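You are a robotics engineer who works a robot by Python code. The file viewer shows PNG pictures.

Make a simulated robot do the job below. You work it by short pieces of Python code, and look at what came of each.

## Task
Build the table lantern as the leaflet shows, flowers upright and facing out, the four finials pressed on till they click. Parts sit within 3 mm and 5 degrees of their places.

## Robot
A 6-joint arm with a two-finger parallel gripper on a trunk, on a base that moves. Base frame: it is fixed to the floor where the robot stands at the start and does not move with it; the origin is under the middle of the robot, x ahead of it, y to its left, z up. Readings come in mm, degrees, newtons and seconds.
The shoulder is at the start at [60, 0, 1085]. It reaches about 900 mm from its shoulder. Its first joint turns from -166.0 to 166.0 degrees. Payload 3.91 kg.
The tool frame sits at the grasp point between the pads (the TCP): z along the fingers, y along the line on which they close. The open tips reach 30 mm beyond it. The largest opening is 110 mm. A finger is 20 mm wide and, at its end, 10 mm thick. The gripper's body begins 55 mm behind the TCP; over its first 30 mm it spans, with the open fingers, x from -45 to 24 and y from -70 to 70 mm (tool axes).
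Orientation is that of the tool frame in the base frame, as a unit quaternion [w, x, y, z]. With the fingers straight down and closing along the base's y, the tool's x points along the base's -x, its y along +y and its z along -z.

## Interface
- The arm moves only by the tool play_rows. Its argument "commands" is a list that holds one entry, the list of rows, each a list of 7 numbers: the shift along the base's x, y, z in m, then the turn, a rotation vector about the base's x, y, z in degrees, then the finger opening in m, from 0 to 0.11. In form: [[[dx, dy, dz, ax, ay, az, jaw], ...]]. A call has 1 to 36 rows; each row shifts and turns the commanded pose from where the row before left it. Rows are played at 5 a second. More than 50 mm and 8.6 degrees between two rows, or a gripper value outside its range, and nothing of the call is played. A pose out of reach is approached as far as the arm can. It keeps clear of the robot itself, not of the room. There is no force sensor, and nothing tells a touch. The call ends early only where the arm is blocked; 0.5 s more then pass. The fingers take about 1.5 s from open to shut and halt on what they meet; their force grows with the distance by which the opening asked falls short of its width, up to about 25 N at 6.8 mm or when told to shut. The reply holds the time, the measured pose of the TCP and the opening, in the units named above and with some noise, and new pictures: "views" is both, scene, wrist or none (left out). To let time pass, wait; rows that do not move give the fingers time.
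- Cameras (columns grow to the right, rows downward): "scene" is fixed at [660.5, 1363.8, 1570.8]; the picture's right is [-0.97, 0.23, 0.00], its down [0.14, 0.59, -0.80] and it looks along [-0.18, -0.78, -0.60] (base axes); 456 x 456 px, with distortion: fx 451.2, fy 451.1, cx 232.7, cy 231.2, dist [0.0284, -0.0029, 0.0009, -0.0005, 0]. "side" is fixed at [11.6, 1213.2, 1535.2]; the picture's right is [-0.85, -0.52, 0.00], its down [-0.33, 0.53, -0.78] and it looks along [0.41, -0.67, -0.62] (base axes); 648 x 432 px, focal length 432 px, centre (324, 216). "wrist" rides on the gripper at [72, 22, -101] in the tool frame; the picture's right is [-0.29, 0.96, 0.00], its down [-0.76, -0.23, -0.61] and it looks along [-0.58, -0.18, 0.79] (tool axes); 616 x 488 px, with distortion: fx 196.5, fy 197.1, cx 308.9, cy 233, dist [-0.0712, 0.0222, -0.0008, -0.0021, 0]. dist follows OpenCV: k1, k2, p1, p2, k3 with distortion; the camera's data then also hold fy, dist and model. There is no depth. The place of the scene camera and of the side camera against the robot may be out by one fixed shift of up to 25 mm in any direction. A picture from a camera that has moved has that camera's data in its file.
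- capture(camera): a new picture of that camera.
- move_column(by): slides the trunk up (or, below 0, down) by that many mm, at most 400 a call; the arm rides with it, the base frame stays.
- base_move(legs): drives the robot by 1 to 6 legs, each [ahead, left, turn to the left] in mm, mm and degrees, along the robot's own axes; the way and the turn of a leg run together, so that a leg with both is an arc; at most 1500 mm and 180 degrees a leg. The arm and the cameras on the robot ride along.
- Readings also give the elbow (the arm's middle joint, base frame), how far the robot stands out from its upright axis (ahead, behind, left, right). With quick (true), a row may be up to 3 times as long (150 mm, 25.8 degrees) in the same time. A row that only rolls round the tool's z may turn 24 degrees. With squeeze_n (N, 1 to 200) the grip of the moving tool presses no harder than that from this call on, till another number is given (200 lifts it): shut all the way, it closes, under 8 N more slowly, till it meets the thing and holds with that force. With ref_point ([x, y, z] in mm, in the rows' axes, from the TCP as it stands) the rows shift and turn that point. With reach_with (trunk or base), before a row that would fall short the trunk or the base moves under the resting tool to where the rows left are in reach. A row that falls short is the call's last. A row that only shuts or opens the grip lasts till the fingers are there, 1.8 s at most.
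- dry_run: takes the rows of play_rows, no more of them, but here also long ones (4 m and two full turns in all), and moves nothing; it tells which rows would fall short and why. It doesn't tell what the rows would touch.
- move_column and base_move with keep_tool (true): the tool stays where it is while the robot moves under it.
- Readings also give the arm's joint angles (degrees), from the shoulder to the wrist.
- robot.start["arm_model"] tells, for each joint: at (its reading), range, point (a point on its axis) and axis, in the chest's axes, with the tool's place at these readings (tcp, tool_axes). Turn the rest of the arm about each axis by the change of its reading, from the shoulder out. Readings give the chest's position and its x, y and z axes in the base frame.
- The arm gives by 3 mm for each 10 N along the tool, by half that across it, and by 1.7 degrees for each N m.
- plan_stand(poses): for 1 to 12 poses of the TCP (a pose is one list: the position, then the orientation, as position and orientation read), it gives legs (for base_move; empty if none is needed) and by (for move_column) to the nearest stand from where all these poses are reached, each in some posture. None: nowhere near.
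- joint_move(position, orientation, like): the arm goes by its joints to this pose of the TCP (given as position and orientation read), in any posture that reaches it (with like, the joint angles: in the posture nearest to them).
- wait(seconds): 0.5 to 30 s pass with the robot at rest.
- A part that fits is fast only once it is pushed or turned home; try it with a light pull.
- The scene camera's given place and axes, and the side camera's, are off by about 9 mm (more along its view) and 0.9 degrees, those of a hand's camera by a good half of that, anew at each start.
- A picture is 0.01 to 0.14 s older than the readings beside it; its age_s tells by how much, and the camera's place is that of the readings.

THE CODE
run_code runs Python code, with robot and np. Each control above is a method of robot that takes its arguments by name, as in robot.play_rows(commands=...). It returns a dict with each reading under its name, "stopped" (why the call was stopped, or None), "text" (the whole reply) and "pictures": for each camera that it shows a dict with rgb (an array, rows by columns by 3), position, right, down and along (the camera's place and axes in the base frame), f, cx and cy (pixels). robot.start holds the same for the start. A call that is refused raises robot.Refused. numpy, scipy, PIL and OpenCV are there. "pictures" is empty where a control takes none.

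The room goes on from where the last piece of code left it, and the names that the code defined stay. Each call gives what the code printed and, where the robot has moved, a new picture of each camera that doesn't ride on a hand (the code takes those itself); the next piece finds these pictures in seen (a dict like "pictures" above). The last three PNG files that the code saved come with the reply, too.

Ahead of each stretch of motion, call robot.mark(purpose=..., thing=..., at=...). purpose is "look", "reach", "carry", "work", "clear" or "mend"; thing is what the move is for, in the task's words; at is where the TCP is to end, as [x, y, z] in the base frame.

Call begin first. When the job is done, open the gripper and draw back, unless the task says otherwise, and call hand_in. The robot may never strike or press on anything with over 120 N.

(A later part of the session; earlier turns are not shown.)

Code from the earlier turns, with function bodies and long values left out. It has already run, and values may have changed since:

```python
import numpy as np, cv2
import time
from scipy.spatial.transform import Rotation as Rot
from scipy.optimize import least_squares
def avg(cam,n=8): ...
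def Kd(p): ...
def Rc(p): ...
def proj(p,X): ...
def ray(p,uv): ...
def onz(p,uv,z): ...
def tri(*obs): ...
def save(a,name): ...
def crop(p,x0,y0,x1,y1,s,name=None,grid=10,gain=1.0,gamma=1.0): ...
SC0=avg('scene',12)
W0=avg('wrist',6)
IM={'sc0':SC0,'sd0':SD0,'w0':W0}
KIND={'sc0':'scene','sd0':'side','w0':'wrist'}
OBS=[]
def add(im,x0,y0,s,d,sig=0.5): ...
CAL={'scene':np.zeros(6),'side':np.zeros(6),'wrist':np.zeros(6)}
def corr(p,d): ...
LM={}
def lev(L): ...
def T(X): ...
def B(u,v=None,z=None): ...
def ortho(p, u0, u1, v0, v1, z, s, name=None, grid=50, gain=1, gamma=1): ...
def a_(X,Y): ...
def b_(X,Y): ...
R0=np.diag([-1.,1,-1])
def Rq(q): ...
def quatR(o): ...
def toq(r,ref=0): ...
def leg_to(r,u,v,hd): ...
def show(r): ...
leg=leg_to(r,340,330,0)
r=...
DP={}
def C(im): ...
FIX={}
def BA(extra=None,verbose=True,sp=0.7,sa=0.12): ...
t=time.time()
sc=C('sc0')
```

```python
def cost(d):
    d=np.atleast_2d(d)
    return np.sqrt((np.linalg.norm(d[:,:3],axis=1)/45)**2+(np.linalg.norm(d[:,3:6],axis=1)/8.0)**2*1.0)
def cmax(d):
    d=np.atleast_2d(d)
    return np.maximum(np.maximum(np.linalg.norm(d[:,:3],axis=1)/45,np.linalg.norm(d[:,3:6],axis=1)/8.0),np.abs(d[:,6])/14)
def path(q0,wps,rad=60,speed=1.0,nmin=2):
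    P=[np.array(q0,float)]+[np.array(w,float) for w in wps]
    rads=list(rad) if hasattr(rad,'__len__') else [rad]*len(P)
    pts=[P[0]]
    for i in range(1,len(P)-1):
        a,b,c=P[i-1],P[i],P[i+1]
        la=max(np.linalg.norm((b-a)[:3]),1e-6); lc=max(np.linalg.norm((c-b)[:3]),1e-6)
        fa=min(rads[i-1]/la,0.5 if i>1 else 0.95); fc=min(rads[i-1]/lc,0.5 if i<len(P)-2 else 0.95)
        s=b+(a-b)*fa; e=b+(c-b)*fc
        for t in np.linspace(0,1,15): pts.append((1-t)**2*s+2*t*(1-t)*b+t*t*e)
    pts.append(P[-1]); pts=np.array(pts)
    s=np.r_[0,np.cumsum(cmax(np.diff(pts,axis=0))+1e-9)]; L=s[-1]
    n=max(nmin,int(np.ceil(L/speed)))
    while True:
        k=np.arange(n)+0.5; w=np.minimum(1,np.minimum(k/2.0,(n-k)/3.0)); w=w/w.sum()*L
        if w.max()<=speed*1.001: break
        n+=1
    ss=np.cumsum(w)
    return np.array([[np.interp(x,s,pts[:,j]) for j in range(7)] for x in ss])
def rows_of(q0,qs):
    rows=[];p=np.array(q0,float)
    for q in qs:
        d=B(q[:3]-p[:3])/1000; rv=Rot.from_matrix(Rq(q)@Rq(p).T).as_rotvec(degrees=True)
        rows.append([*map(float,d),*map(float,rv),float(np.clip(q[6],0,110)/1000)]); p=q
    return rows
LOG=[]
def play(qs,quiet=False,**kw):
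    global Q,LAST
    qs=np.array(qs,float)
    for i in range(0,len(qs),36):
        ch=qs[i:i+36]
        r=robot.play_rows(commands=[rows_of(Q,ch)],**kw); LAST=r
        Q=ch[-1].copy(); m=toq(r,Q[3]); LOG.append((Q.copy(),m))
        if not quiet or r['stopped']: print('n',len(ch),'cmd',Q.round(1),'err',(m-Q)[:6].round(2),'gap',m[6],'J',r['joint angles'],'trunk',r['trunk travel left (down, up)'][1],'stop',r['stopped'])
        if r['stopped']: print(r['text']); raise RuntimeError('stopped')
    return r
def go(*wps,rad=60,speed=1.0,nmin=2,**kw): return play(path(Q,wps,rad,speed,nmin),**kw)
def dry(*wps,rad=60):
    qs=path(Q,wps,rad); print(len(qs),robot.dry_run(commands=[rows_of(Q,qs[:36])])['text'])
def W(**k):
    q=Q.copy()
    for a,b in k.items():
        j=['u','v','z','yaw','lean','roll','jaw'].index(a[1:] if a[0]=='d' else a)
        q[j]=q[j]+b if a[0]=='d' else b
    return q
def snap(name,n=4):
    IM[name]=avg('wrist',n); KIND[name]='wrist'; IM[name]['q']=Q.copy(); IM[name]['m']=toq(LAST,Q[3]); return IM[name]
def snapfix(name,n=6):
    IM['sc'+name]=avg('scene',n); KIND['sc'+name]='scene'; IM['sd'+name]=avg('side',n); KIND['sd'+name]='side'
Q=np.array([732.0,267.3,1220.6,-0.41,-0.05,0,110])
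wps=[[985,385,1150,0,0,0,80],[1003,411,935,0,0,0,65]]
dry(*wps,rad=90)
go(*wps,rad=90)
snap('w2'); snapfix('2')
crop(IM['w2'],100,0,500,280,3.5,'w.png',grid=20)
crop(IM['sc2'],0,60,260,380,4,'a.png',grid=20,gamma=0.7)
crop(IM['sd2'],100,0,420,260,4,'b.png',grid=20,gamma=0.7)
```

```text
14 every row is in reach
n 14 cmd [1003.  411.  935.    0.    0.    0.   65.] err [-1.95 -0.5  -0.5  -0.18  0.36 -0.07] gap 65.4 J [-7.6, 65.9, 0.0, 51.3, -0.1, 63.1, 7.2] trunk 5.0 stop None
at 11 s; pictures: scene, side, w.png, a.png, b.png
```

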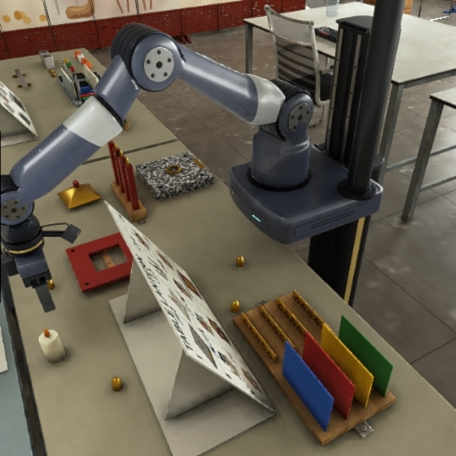

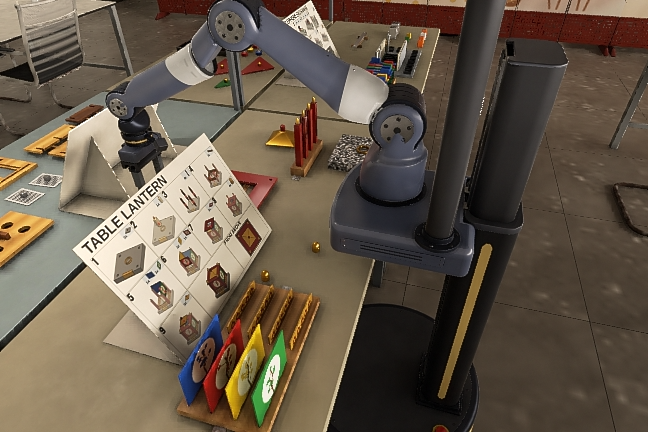

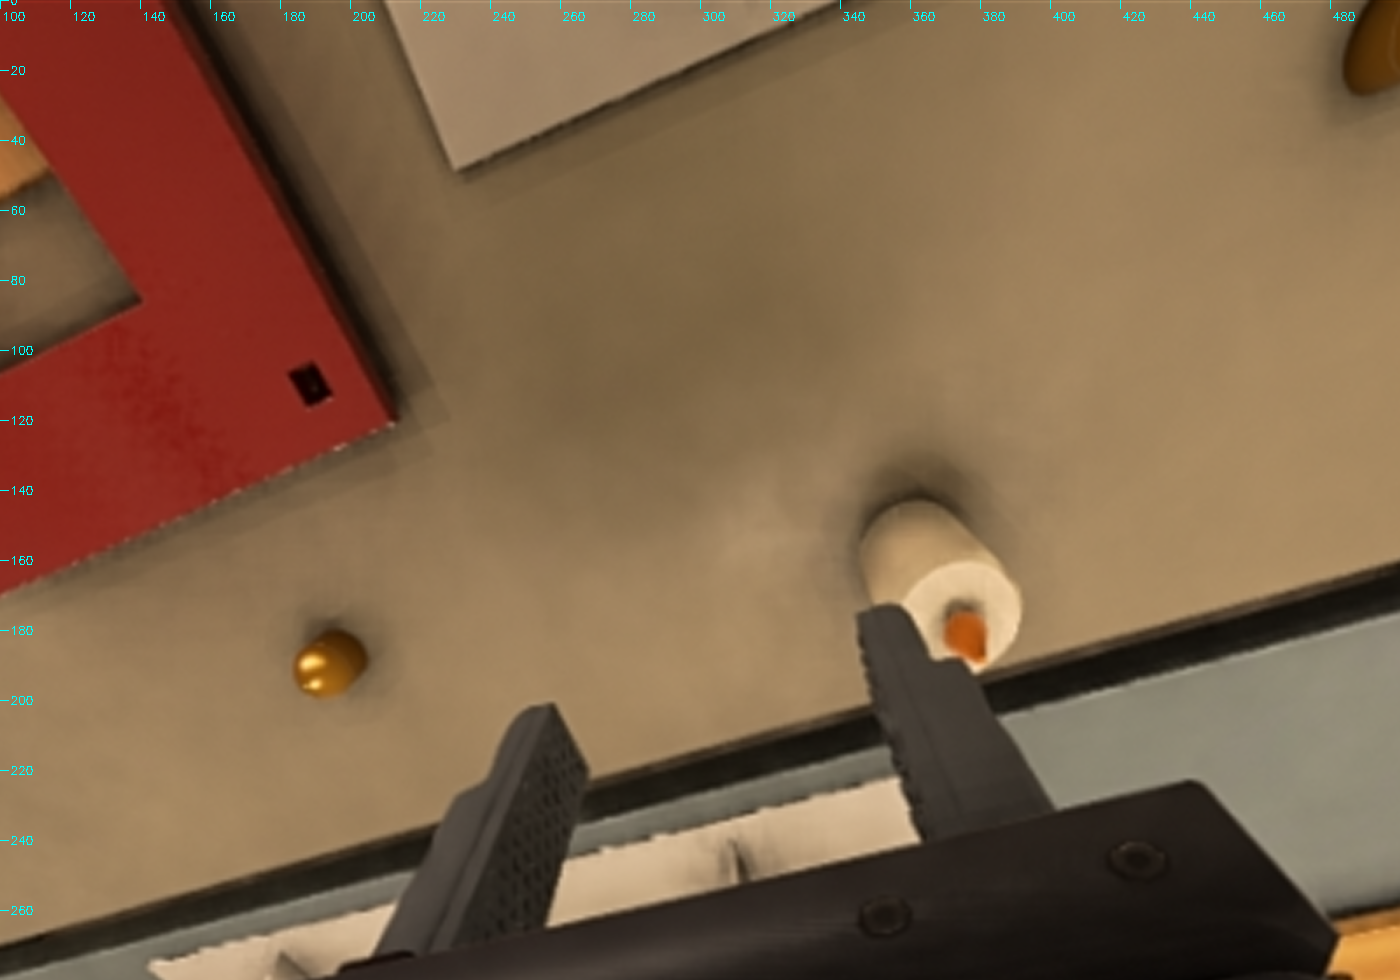

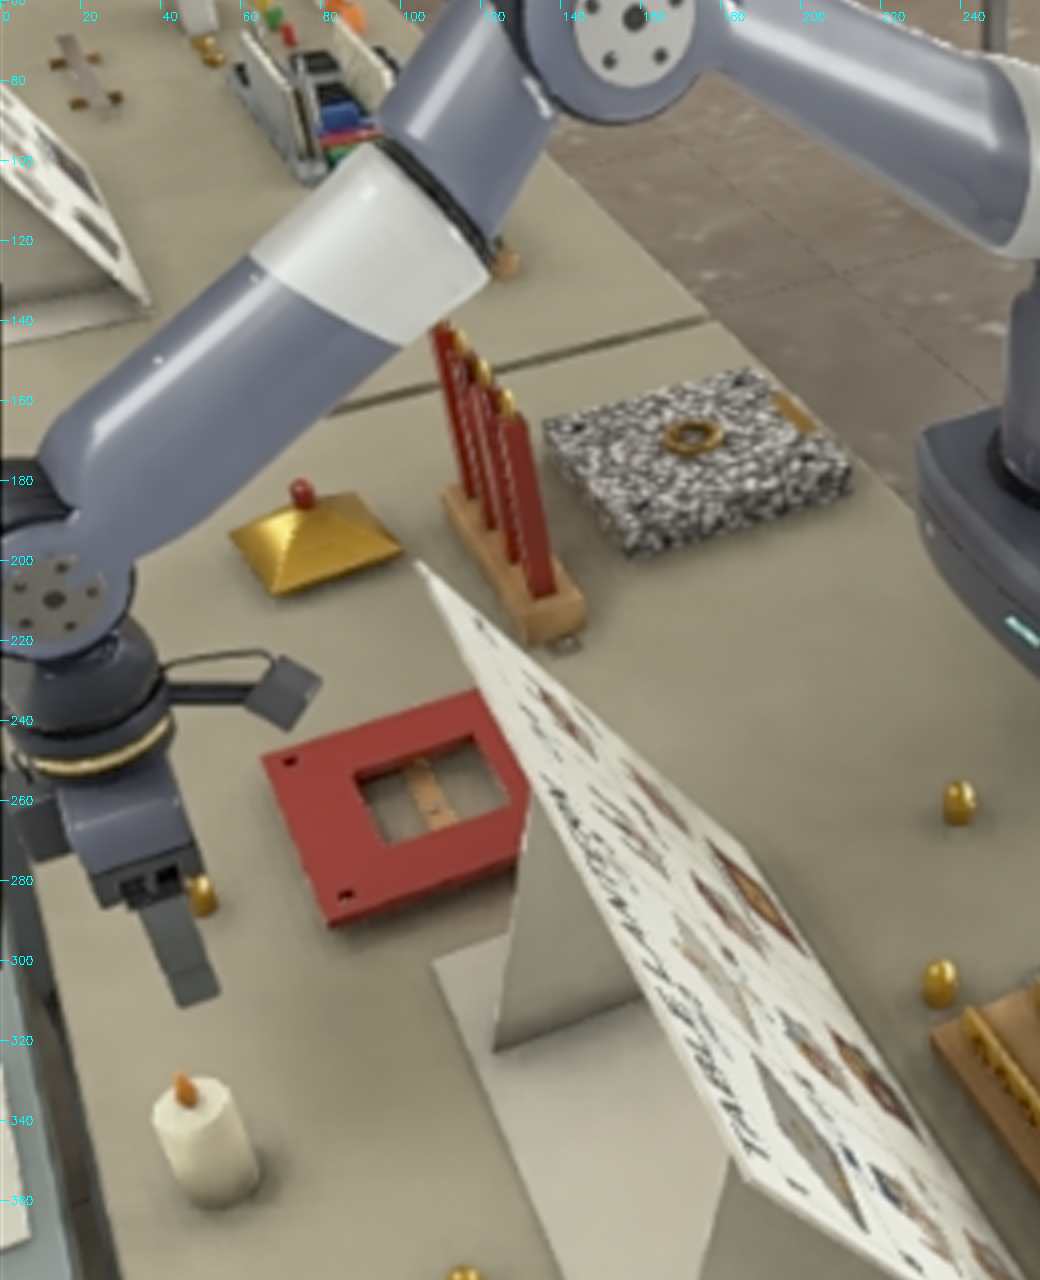

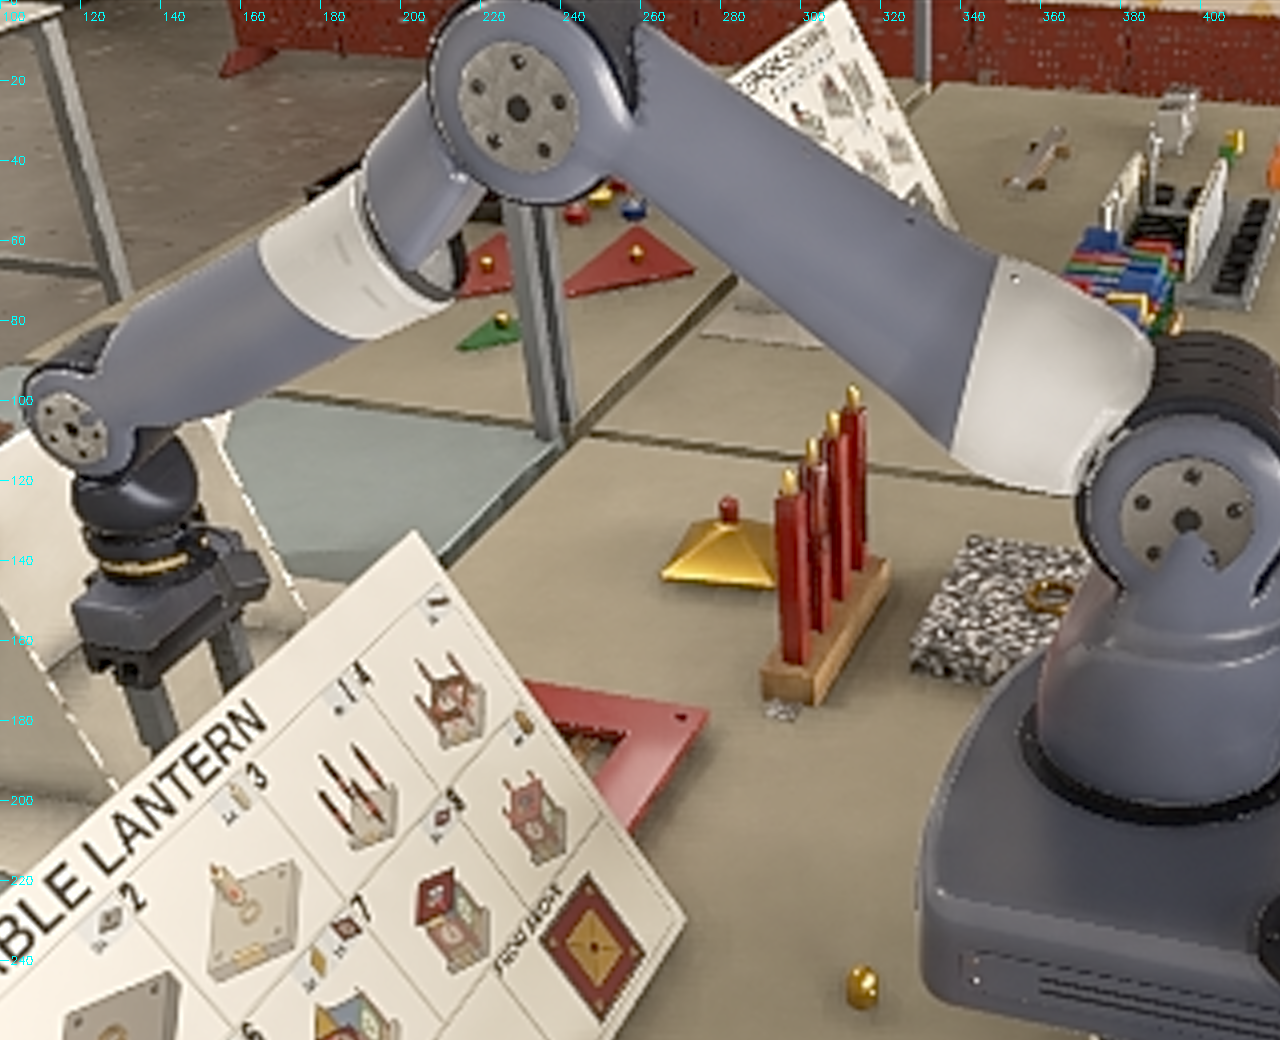

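```python
d=np.abs(IM['sc2']['rgb']-SC0['rgb']).mean(2)
save(cv2.resize(np.clip(d*5,0,255),None,fx=2,fy=2),'d.png')
snap('w2b'); snapfix('2b')
print(np.abs(IM['w2b']['rgb']-IM['w2']['rgb'])[130:200,340:400].mean())
a=crop(IM['sc2b'],25,315,85,375,10,None); b=crop(IM['w2b'],335,135,395,195,10,None)
save(np.hstack([a,b]),'a.png')
a=crop(IM['w2b'],130,75,220,165,7,None); b=crop(IM['w2b'],170,160,270,250,7,None,gamma=0.7)
save(np.hstack([a,b]),'b.png')
```

```text
3.8112698
at 11 s; pictures: d.png, a.png, b.png
```

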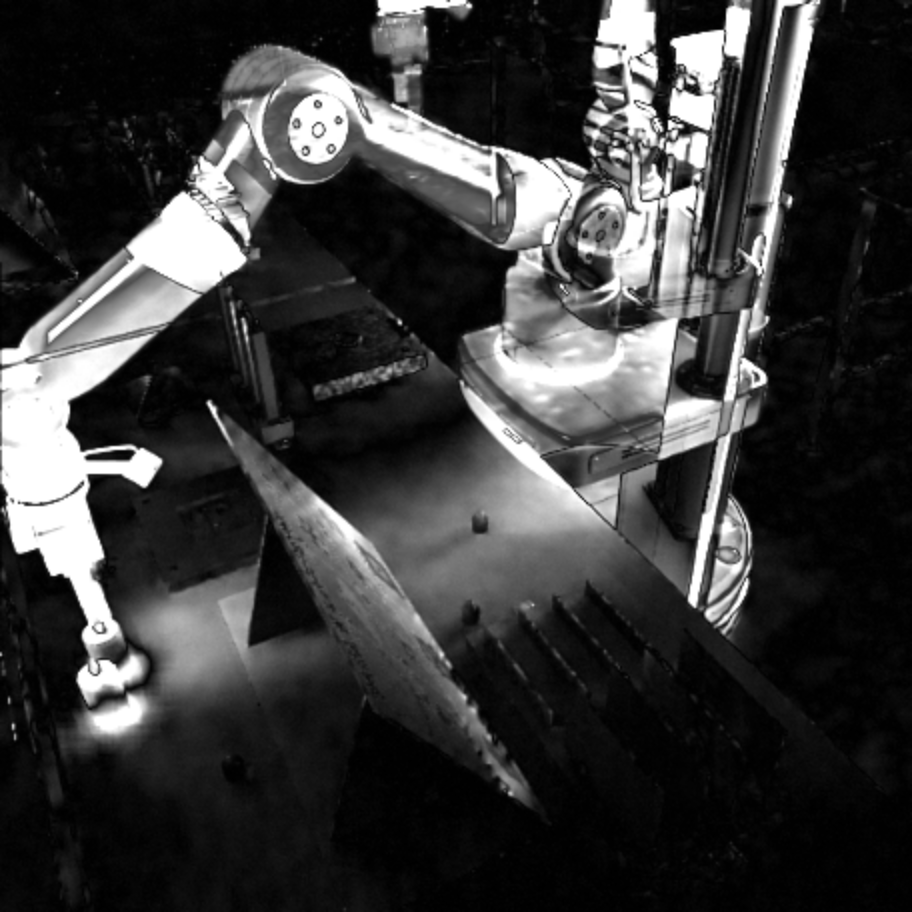

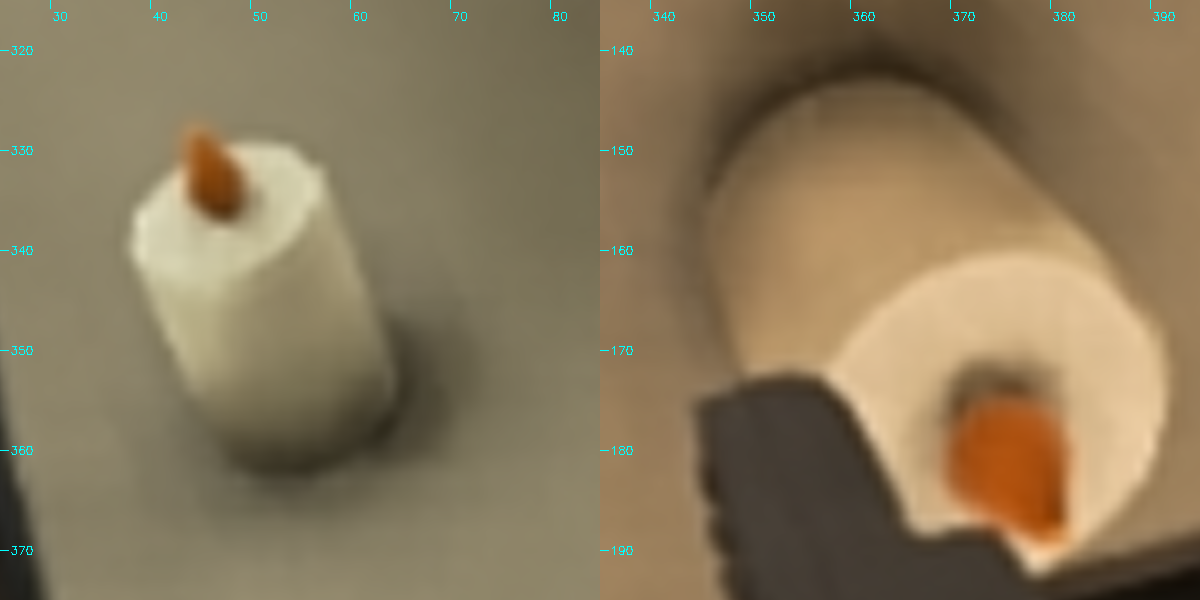

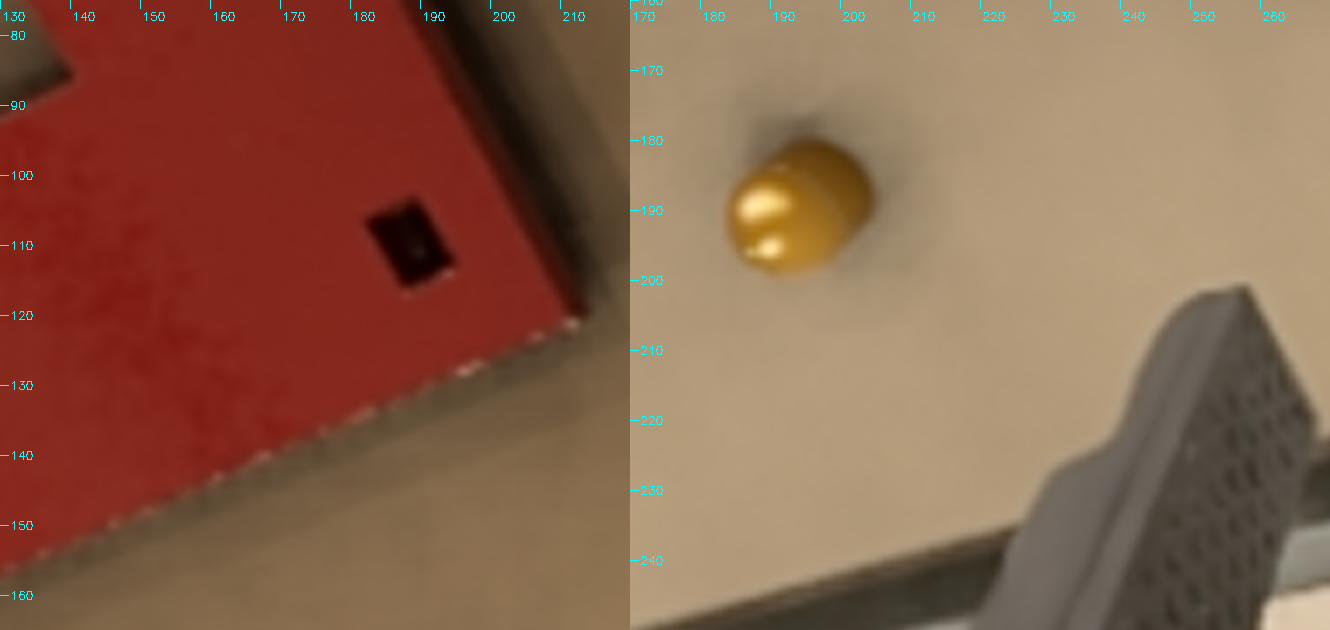

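```python
add('w2b',130,75,7,dict(fBL=(410,242),iBL=(73,75)))
add('w2b',170-90,160,7,dict(finC=(800,206)))
add('w2b',335-60,135,10,dict(canTop=(1000,412)))
add('sc2b',25,315,10,dict(canTop=(227,210)))
TOOLCAM={k:v for k,v in W0.items() if k!='rgb'}
a=np.radians(16.83); b=np.radians(37.4)
al=np.array([-np.sin(b)*np.cos(a),-np.sin(b)*np.sin(a),np.cos(b)]); ri=np.array([-np.sin(a),np.cos(a),0])
TOOLCAM.update(position=np.array([72,21.8,-101.]),right=ri,down=np.cross(al,ri),along=al)
for n in ['w2b']:
    Rm=Rq(IM[n]['m']); print((IM[n]['position']-B(IM[n]['m'][:3]))@Rm, Rc(IM[n])@Rm, Rc(TOOLCAM))
FP=np.array([[10,-32.7,30],[-10,-32.7,30],[10,32.7,30],[10,55.05,30],[-10,55.05,30],[10,-55.05,30],[-10,-55.05,30]])
FU=np.array([[258.1,201.0],[268.1,219.7],[344.5,175.2],[375.8,166.9],[378.2,191.3],[232.4,208.4],[244.5,226.9]])
print(proj(corr(TOOLCAM,CAL['wrist']),FP)-FU)
BA(lev)
print(proj(corr(TOOLCAM,CAL['wrist']),FP)-FU)
for n in ['canTop','finC','fBL','hFL','hFR','hBL','hBR','ring']: print(n,T(LM[n]))
w=C('w2b'); z=LM['canTop'][2]
print(T(onz(w,[(335+56.7,174),(335+42,160.3),(358,171.5),(379,192.2)],z)))
print(T(onz(w,[(345.5,157),(361,142.5),(352,146.5),(369,145)],800)))
```

```text
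[  71.49   22.14 -100.99] [[-0.29  0.96  0.  ]
 [-0.76 -0.23 -0.61]
 [-0.58 -0.18  0.79]] [[-0.29  0.96  0.  ]
 [-0.76 -0.23 -0.61]
 [-0.58 -0.18  0.79]]
[[-0.76  0.31]
 [ 0.02  2.06]
 [-4.    1.73]
 [-4.07  1.17]
 [-3.32  1.79]
 [-0.25  0.51]
 [-0.22  1.37]]
{'scene': array([24.63, 14.57, 12.3 , -0.5 , -0.17,  1.11]), 'side': array([ 7.97,  5.52, -5.63,  0.28,  0.13, -0.03]), 'wrist': array([ 6.74,  4.8 , -1.22, -0.29, -0.46,  0.47])}
{'w0': array([ 0.05,  0.12,  0.12, -0.06, -0.03, -0.02]), 'w1': array([0.4 , 0.16, 0.1 , 0.02, 0.06, 0.02]), 'w2b': array([-0.19, -0.08, -0.26,  0.02, -0.06,  0.04])}
rms 0.2555779841548105 [('sc0', 'hFR', array([-1. ,  1.1])), ('sc0', 'iBL', array([-1.1, -0.1]))]
[[-0.92 -0.61]
 [-0.1   1.19]
 [-4.2   0.66]
 [-4.26  0.03]
 [-3.45  0.74]
 [-0.37 -0.35]
 [-0.31  0.54]]
canTop [1019.09  476.25  861.84]
finC [990.87 263.74 809.26]
fBL [914.82 320.28 820.67]
hFL [471.94  17.44 828.51]
hFR [ 472.58 -123.08  828.79]
hBL [612.66  17.8  828.63]
hBR [ 612.86 -121.84  828.74]
ring [542.15 -51.89 834.92]
[[1021.38  491.81  861.84]
 [1004.47  479.8   861.84]
 [1009.78  461.53  861.84]
 [1036.79  478.22  861.84]]
[[1013.67  458.13  800.  ]
 [1002.67  478.7   800.  ]
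 [1004.03  467.87  800.  ]
 [1008.09  487.22  800.  ]]
at 11 s; pictures: none, as the robot has not moved
```

```python
FING=np.array([10,0,30.])
TOOLOBS=[]  # (tool point, pixel, sigma)
def BA(extra=None,verbose=True,sp=0.7,sa=0.12):
    global FING
    from collections import Counter
    cnt=Counter(o[1] for o in OBS)
    names=sorted(n for n in cnt if cnt[n]>=2)
    X0=[LM[n] if n in LM else tri(*[(C(o[0]),o[2]) for o in OBS if o[1]==n])[0] for n in names]
    ims=sorted({o[0] for o in OBS}); wi=[i for i in ims if KIND[i]=='wrist']
    idx={n:i for i,n in enumerate(names)}
    by={im:[o for o in OBS if o[0]==im and o[1] in idx] for im in ims}
    A={im:(np.array([idx[o[1]] for o in by[im]],int),np.array([o[2] for o in by[im]]),np.array([o[3] for o in by[im]])[:,None]) for im in ims if by[im]}
    sg=np.r_[[15,15,18,.7,.7,.7],[15,15,18,.7,.7,.7],[4,4,5,.4,.4,.4],[sp,sp,sp,sa,sa,sa]*len(wi),[.5,2,1]]
    n0=len(sg)
    def f(x,ret=False):
        cal={'scene':x[:6],'side':x[6:12],'wrist':x[12:18]}; X=x[n0:].reshape(-1,3)
        res=[x[:n0]/sg]; out=[]
        for im in A:
            p=corr(IM[im],cal[KIND[im]])
            if im in wi: j=18+6*wi.index(im); p=corr(p,x[j:j+6])
            e=proj(p,X[A[im][0]])-A[im][1]
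            if ret: out+= [(im,o[1],ee) for o,ee in zip(by[im],e)]
            res.append((e/A[im][2]).ravel())
        tc=corr(TOOLCAM,cal['wrist'])
        e=proj(tc,FP+np.sign(FP)*x[n0-3:n0])-FU; res.append(e.ravel()/0.8)
        if ret: out+=[('tool','f',ee) for ee in e]
        for P,uv,s_ in TOOLOBS: res.append((proj(tc,P)[0]-uv)/s_)
        for n,(P,s_) in FIX.items():
            if n in idx: res.append((X[idx[n]]-P)/s_)
        if extra: res.append(np.array(extra({n:X[i] for n,i in idx.items()})))
        return out if ret else np.concatenate(res)
    s=least_squares(f,np.r_[CAL['scene'],CAL['side'],CAL['wrist'],np.ravel([DP.get(i,np.zeros(6)) for i in wi]),[0,0,0],np.ravel(X0)],loss='soft_l1',f_scale=2,x_scale='jac',max_nfev=25)
    x=s.x; CAL['scene'],CAL['side'],CAL['wrist']=x[:6],x[6:12],x[12:18]; FING=x[n0-3:n0]
    for j,i in enumerate(wi): DP[i]=x[18+6*j:24+6*j]
    for n,i in idx.items(): LM[n]=x[n0+3*i:n0+3+3*i]
    out=f(x,True)
    if verbose:
        print({k:np.round(v,2) for k,v in CAL.items()},'fing',FING); print({k:np.round(v,2) for k,v in list(DP.items())[-6:]})
        print('rms',np.sqrt(np.mean([o[2]**2 for o in out])),[(a,b,np.round(e,1)) for a,b,e in out if np.abs(e).max()>1.0])
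    return s
BA(lev)
for n in ['canTop','finC','fBL','hFL','hFR','hBL','hBR','ring']: print(n,T(LM[n]))
c=T(LM['canTop'])
robot.mark(purpose='reach',thing='candle',at=B(c[0],c[1],860).tolist())
wps=[[c[0]+1.5,c[1],922,0,0,0,62],[c[0]+1.5,c[1],861,0,0,0,56]]
dry(*wps,rad=18)
go(*wps,rad=18,speed=0.6)
snap('w3'); snapfix('3',3)
crop(IM['w3'],200,120,420,270,5,'w.png')
crop(IM['sc3'],0,270,120,390,7,'a.png',gamma=0.7)
```

```text
{'scene': array([24.38, 13.69, 13.68, -0.51, -0.19,  1.14]), 'side': array([ 8.46,  5.05, -4.19,  0.3 ,  0.13, -0.01]), 'wrist': array([ 5.24,  5.01, -1.11, -0.32, -0.46,  0.45])} fing [-0.36  1.23  0.  ]
{'w0': array([ 0.06,  0.17,  0.14, -0.08, -0.04, -0.  ]), 'w1': array([0.44, 0.1 , 0.12, 0.03, 0.06, 0.04]), 'w2b': array([-0.17, -0.11, -0.26,  0.03, -0.06,  0.04])}
rms 0.2631868184417714 [('sc0', 'hFR', array([-1. ,  1.1])), ('sc0', 'iBL', array([-1.1, -0.1]))]
canTop [1018.87  474.72  861.96]
finC [990.73 262.2  809.33]
fBL [914.67 318.74 820.73]
hFL [471.76  15.88 828.37]
hFR [ 472.4  -124.69  828.65]
hBL [612.51  16.24 828.51]
hBR [ 612.72 -123.47  828.63]
ring [542.01 -53.42 834.85]
5 every row is in reach
n 8 cmd [1020.4  474.7  861.     0.     0.     0.    56. ] err [ 0.08 -2.65 -0.1  -0.07  0.01 -0.11] gap 57.1 J [-13.1, 78.0, 0.0, 39.7, -0.3, 62.3, 12.8] trunk 5.0 stop None
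at 13 s; pictures: scene, side, w.png, a.png
```

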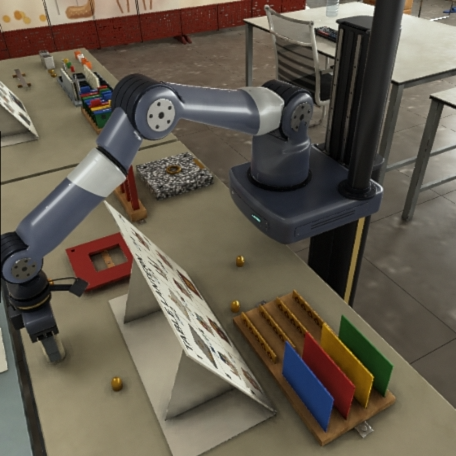

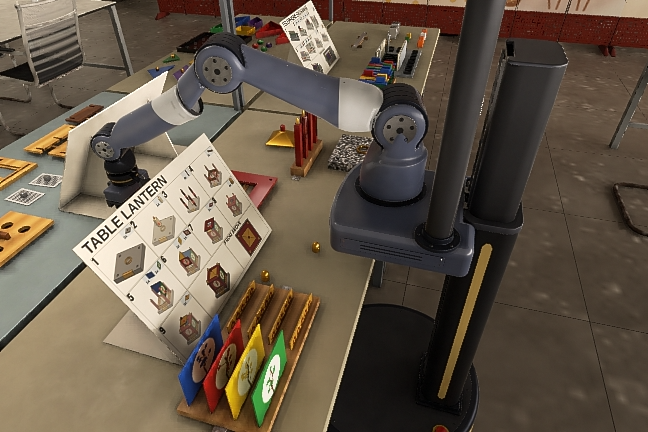

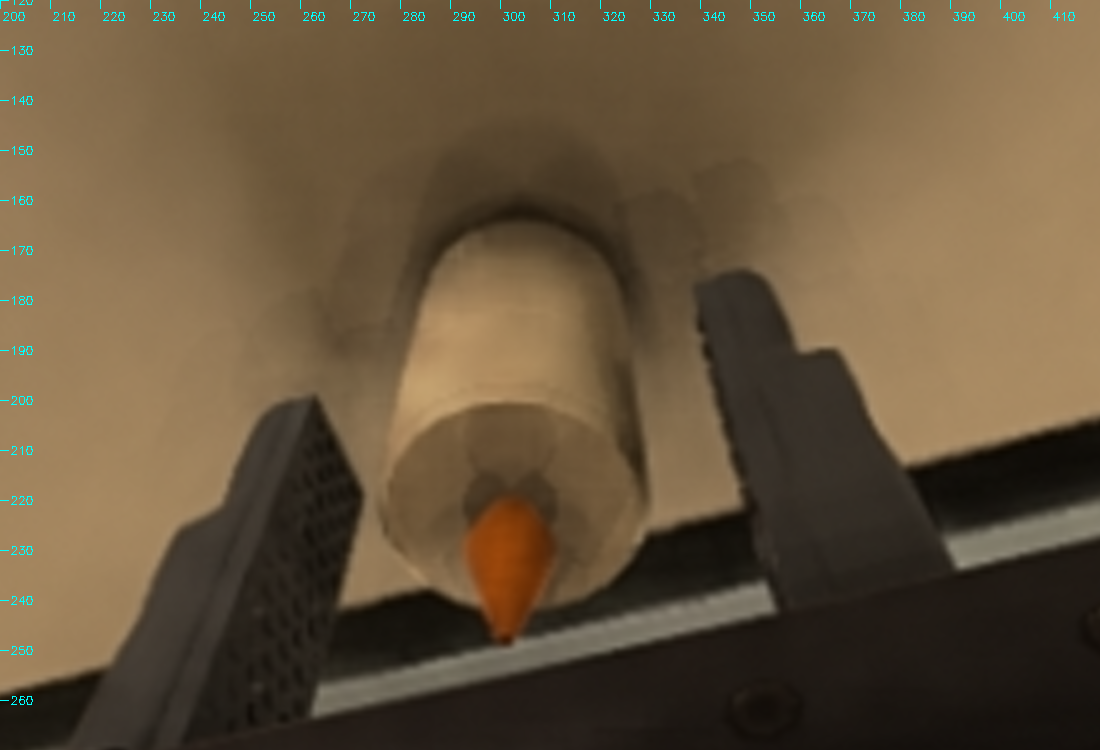

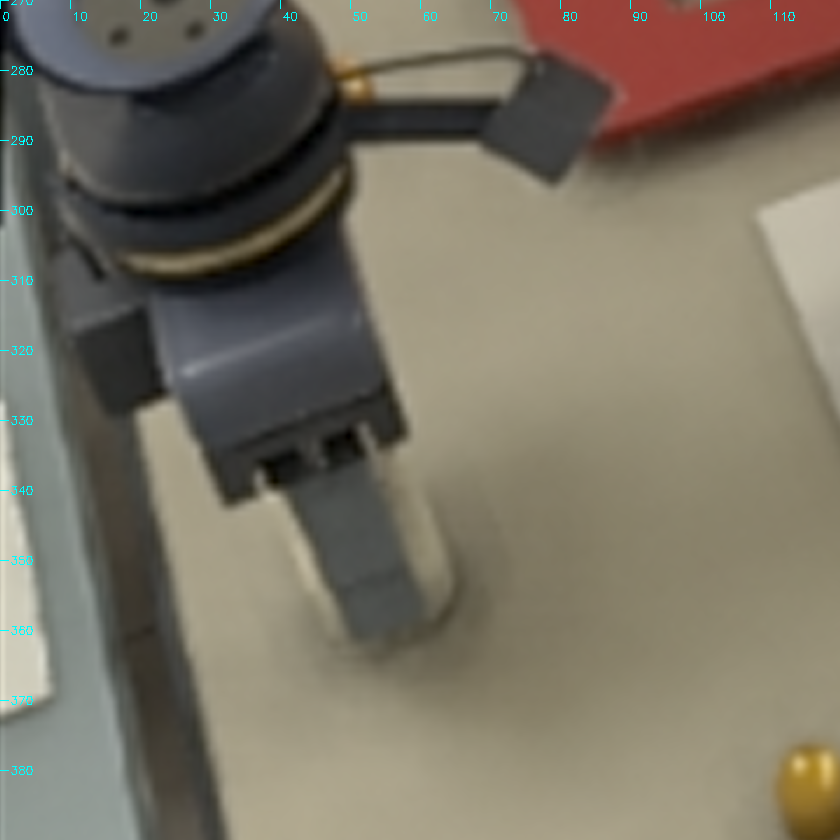

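```python
def TC(im=None):
    p=corr(TOOLCAM,CAL['wrist'])
    if im: p['rgb']=IM[im]['rgb']
    return p
add('w3',200,120,5,dict(canTop=(512,500)),0.7)
BA(lev)
print(T(LM['canTop']),IM['w3']['m'])
tc=TC('w3')
pts=[(200+x/5,120+y/5) for x,y in [(381,505),(512,402),(645,510),(430,585),(600,590),(420,435),(610,440)]]
for z in (-2,0,2):
    P=onz(tc,pts,z)[:,:2]; s=least_squares(lambda x:np.linalg.norm(P-x[:2],axis=1)-x[2],[0,0,16]); print(z,s.x,s.fun)
pts=[(200+x/5,120+y/5) for x,y in [(432,272),(470,233),(520,219),(575,230),(615,265)]]
for z in (58,61,64):
    P=onz(tc,pts,z)[:,:2]; s=least_squares(lambda x:np.linalg.norm(P-x[:2],axis=1)-16,[0,0]); print(z,s.x,s.fun)
r=robot.wait(seconds=0.5); print(toq(r)-Q)
```

```text
{'scene': array([24.42, 13.48, 14.41, -0.51, -0.2 ,  1.14]), 'side': array([ 8.46,  4.81, -3.54,  0.3 ,  0.14, -0.01]), 'wrist': array([ 5.27,  5.02, -1.11, -0.31, -0.47,  0.44])} fing [-0.36  1.24  0.01]
{'w0': array([ 0.08,  0.19,  0.11, -0.08, -0.03,  0.  ]), 'w1': array([0.4 , 0.07, 0.13, 0.03, 0.06, 0.04]), 'w2b': array([-0.36, -0.23, -0.27,  0.04, -0.08,  0.03]), 'w3': array([ 0.21,  0.11,  0.01, -0.01,  0.01,  0.  ])}
rms 0.2616475683899147 [('sc0', 'hFR', array([-1. ,  1.1])), ('sc0', 'iBL', array([-1.1, -0.1]))]
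[1018.45  474.35  862.13] [1020.45  472.07  860.9    -0.07    0.01   -0.11   57.1 ]
-2 [ 0.    0.47 16.46] [ 0.49 -0.07  0.2  -0.38  0.06 -0.14 -0.16]
0 [-1.3  -0.02 16.78] [ 0.5  -0.07  0.2  -0.39  0.06 -0.14 -0.17]
2 [-2.61 -0.52 17.1 ] [ 0.51 -0.07  0.21 -0.39  0.06 -0.14 -0.17]
58 [2.6  1.75] [ 1.11 -0.15 -0.67 -0.1   1.08]
61 [1.76 1.41] [ 1.29 -0.16 -0.75 -0.1   1.25]
64 [0.92 1.06] [ 1.47 -0.17 -0.83 -0.11  1.43]
[ 0.3   0.09 -0.7  -0.07  0.01 -0.11  1.1 ]
at 14 s; pictures: scene, side
```

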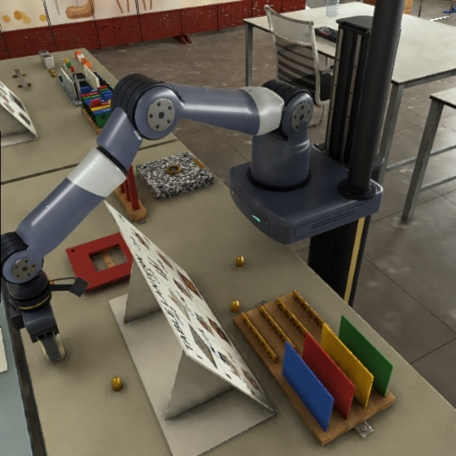

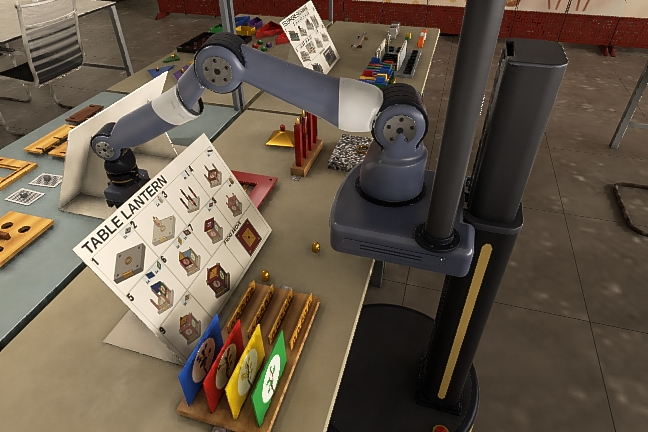

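```python
r=play([W(jaw=0)],squeeze_n=18)
snap('w4')
robot.mark(purpose='carry',thing='candle',at=B(542,-53,890).tolist())
wps=[[1016,468,1000,0,0,0,0],[930,265,1125,0,0,0,0],[675,-70,1085,0,0,0,0]]
dry(*wps,rad=100)
go(*wps,rad=100)
crop(IM['w4'],200,120,420,270,5,'a.png')
snap('w5'); crop(IM['w5'],0,0,616,300,2.4,'w.png',grid=20)
```

```text
n 1 cmd [1020.4  474.7  861.     0.     0.     0.     0. ] err [ 0.78 -0.04 -0.5  -0.07  0.13 -0.1 ] gap 35.4 J [-13.0, 78.0, 0.0, 39.7, -0.2, 62.4, 12.7] trunk 5.0 stop None
21 every row is in reach
n 21 cmd [ 675.  -70. 1085.    0.    0.    0.    0.] err [-0.71  0.51 -1.2  -0.07  0.13 -0.1 ] gap 35.4 J [55.5, 36.9, 0.0, 77.4, -0.2, 65.6, -55.8] trunk 5.0 stop None
at 20 s; pictures: scene, side, a.png, w.png
```

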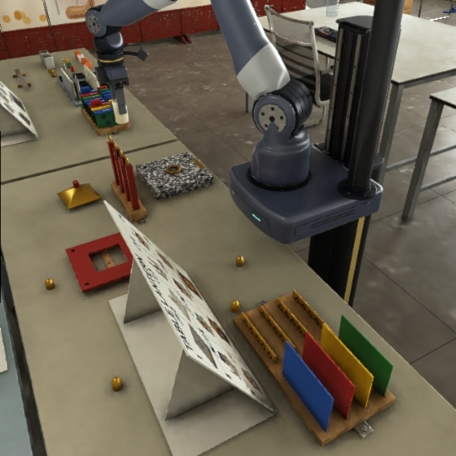

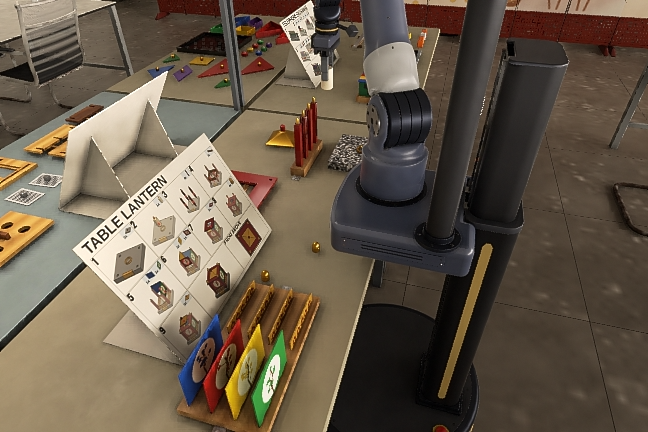

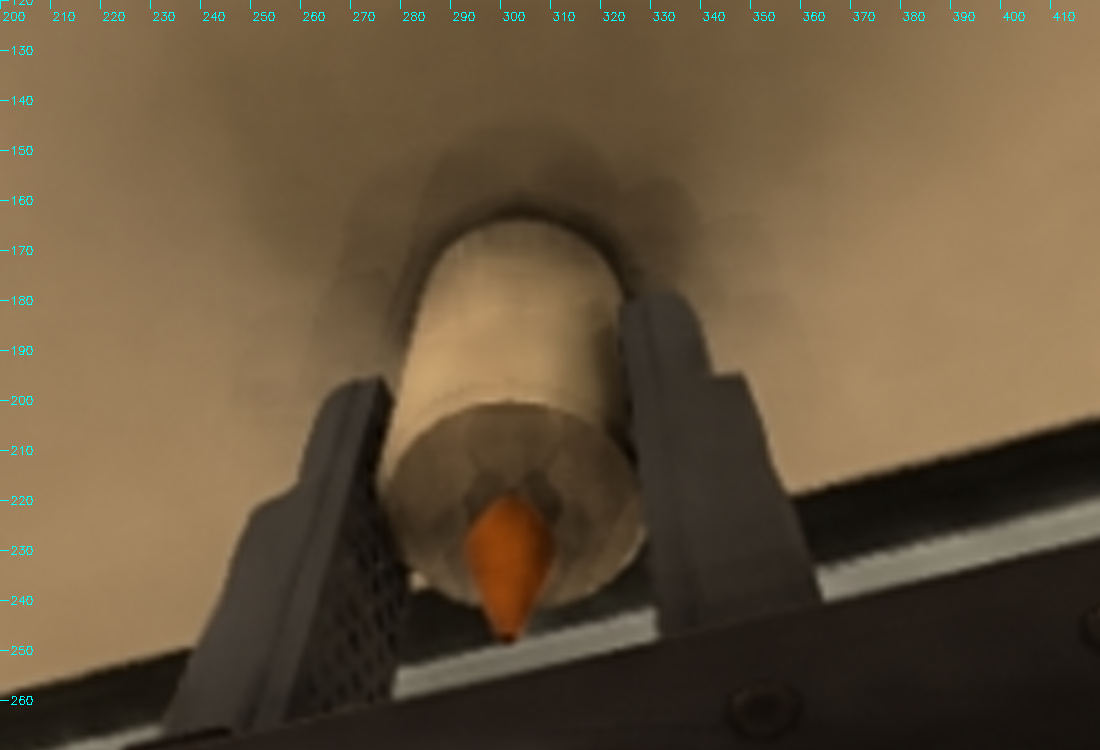

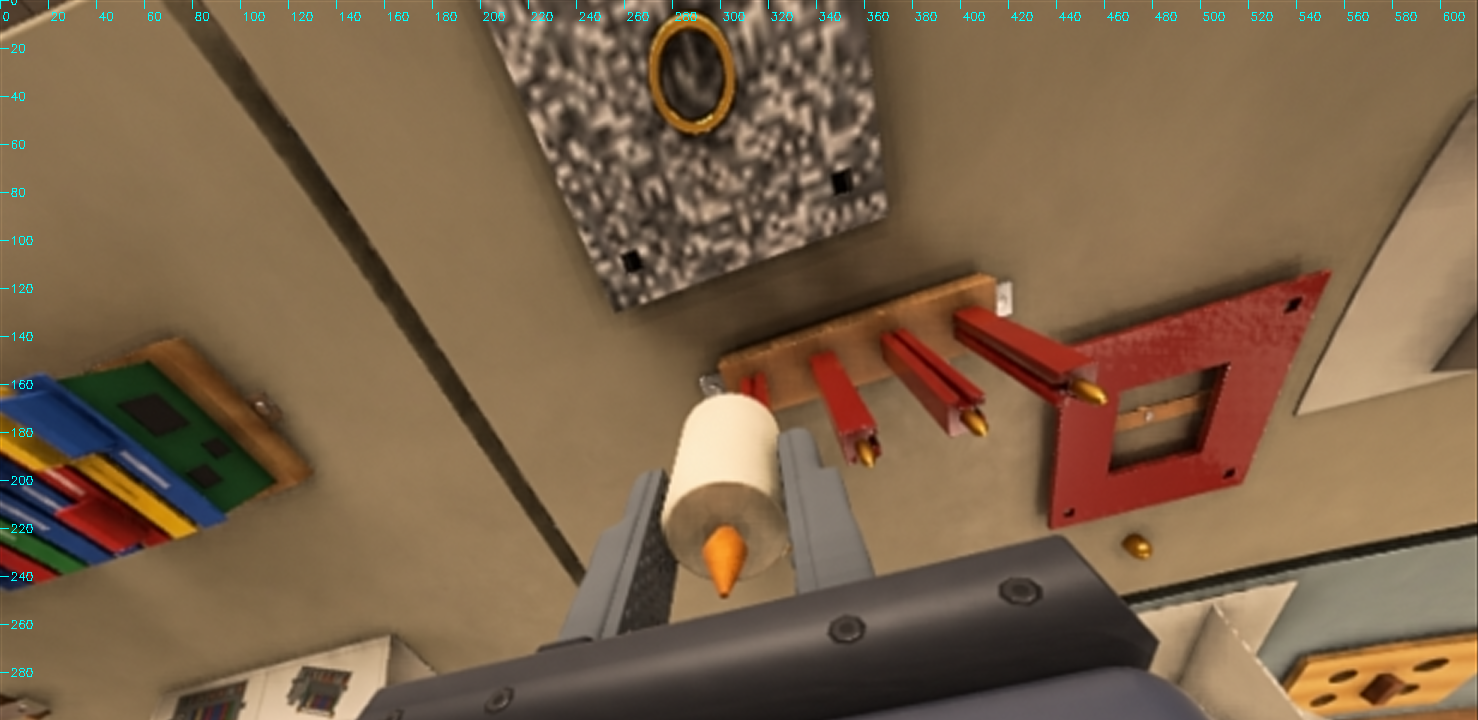

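```python
def chest(r):
    c=T(r['chest position']); a=r['chest axes'][0]; return np.array([c[0],c[1],np.degrees(np.arctan2(a[1],a[0]))-15])
def leg_to(r,u,v,hd):
    c=chest(r); d=np.array([u,v])-c[:2]; th=np.radians(hd-c[2]); a=np.radians(c[2])+th/2; k=np.sinc(th/2/np.pi)
    return [float((d[0]*np.cos(a)+d[1]*np.sin(a))/k),float((-d[0]*np.sin(a)+d[1]*np.cos(a))/k),float(np.degrees(th))]
print(chest(LAST))
leg=leg_to(LAST,210,350,chest(LAST)[2]); print(leg)
r=robot.base_move(legs=[leg]); LAST=r; m1=toq(r); print(m1,chest(r),r['stopped'])
r=robot.wait(seconds=0.5); LAST=r; m2=toq(r); print(m2,chest(r))
Q=np.r_[(m1[:2]+m2[:2])/2,1085,(m1[3]+m2[3])/2+0.08,0,0,0]
STAND={'w0':0,'w1':1,'w2b':1,'w3':1,'w4':1,'w5':1}
snap('w6'); snapfix('6')
crop(IM['w6'],180,40,500,300,4.4,'w.png')
crop(IM['w5'],230,0,560,240,4.4,'a.png')
```

```text
[341.23 336.14  -0.49]
[-131.34021270358394, 12.733284351994824, 0.0]
[ 538.69  -55.51 1081.6     0.06    0.11    0.02   35.4 ] [204.86 349.59  -0.44] None
[ 538.78  -55.54 1081.6     0.06    0.11    0.02   35.4 ] [204.96 349.56  -0.44]
at 22 s; pictures: scene, side, w.png, a.png
```

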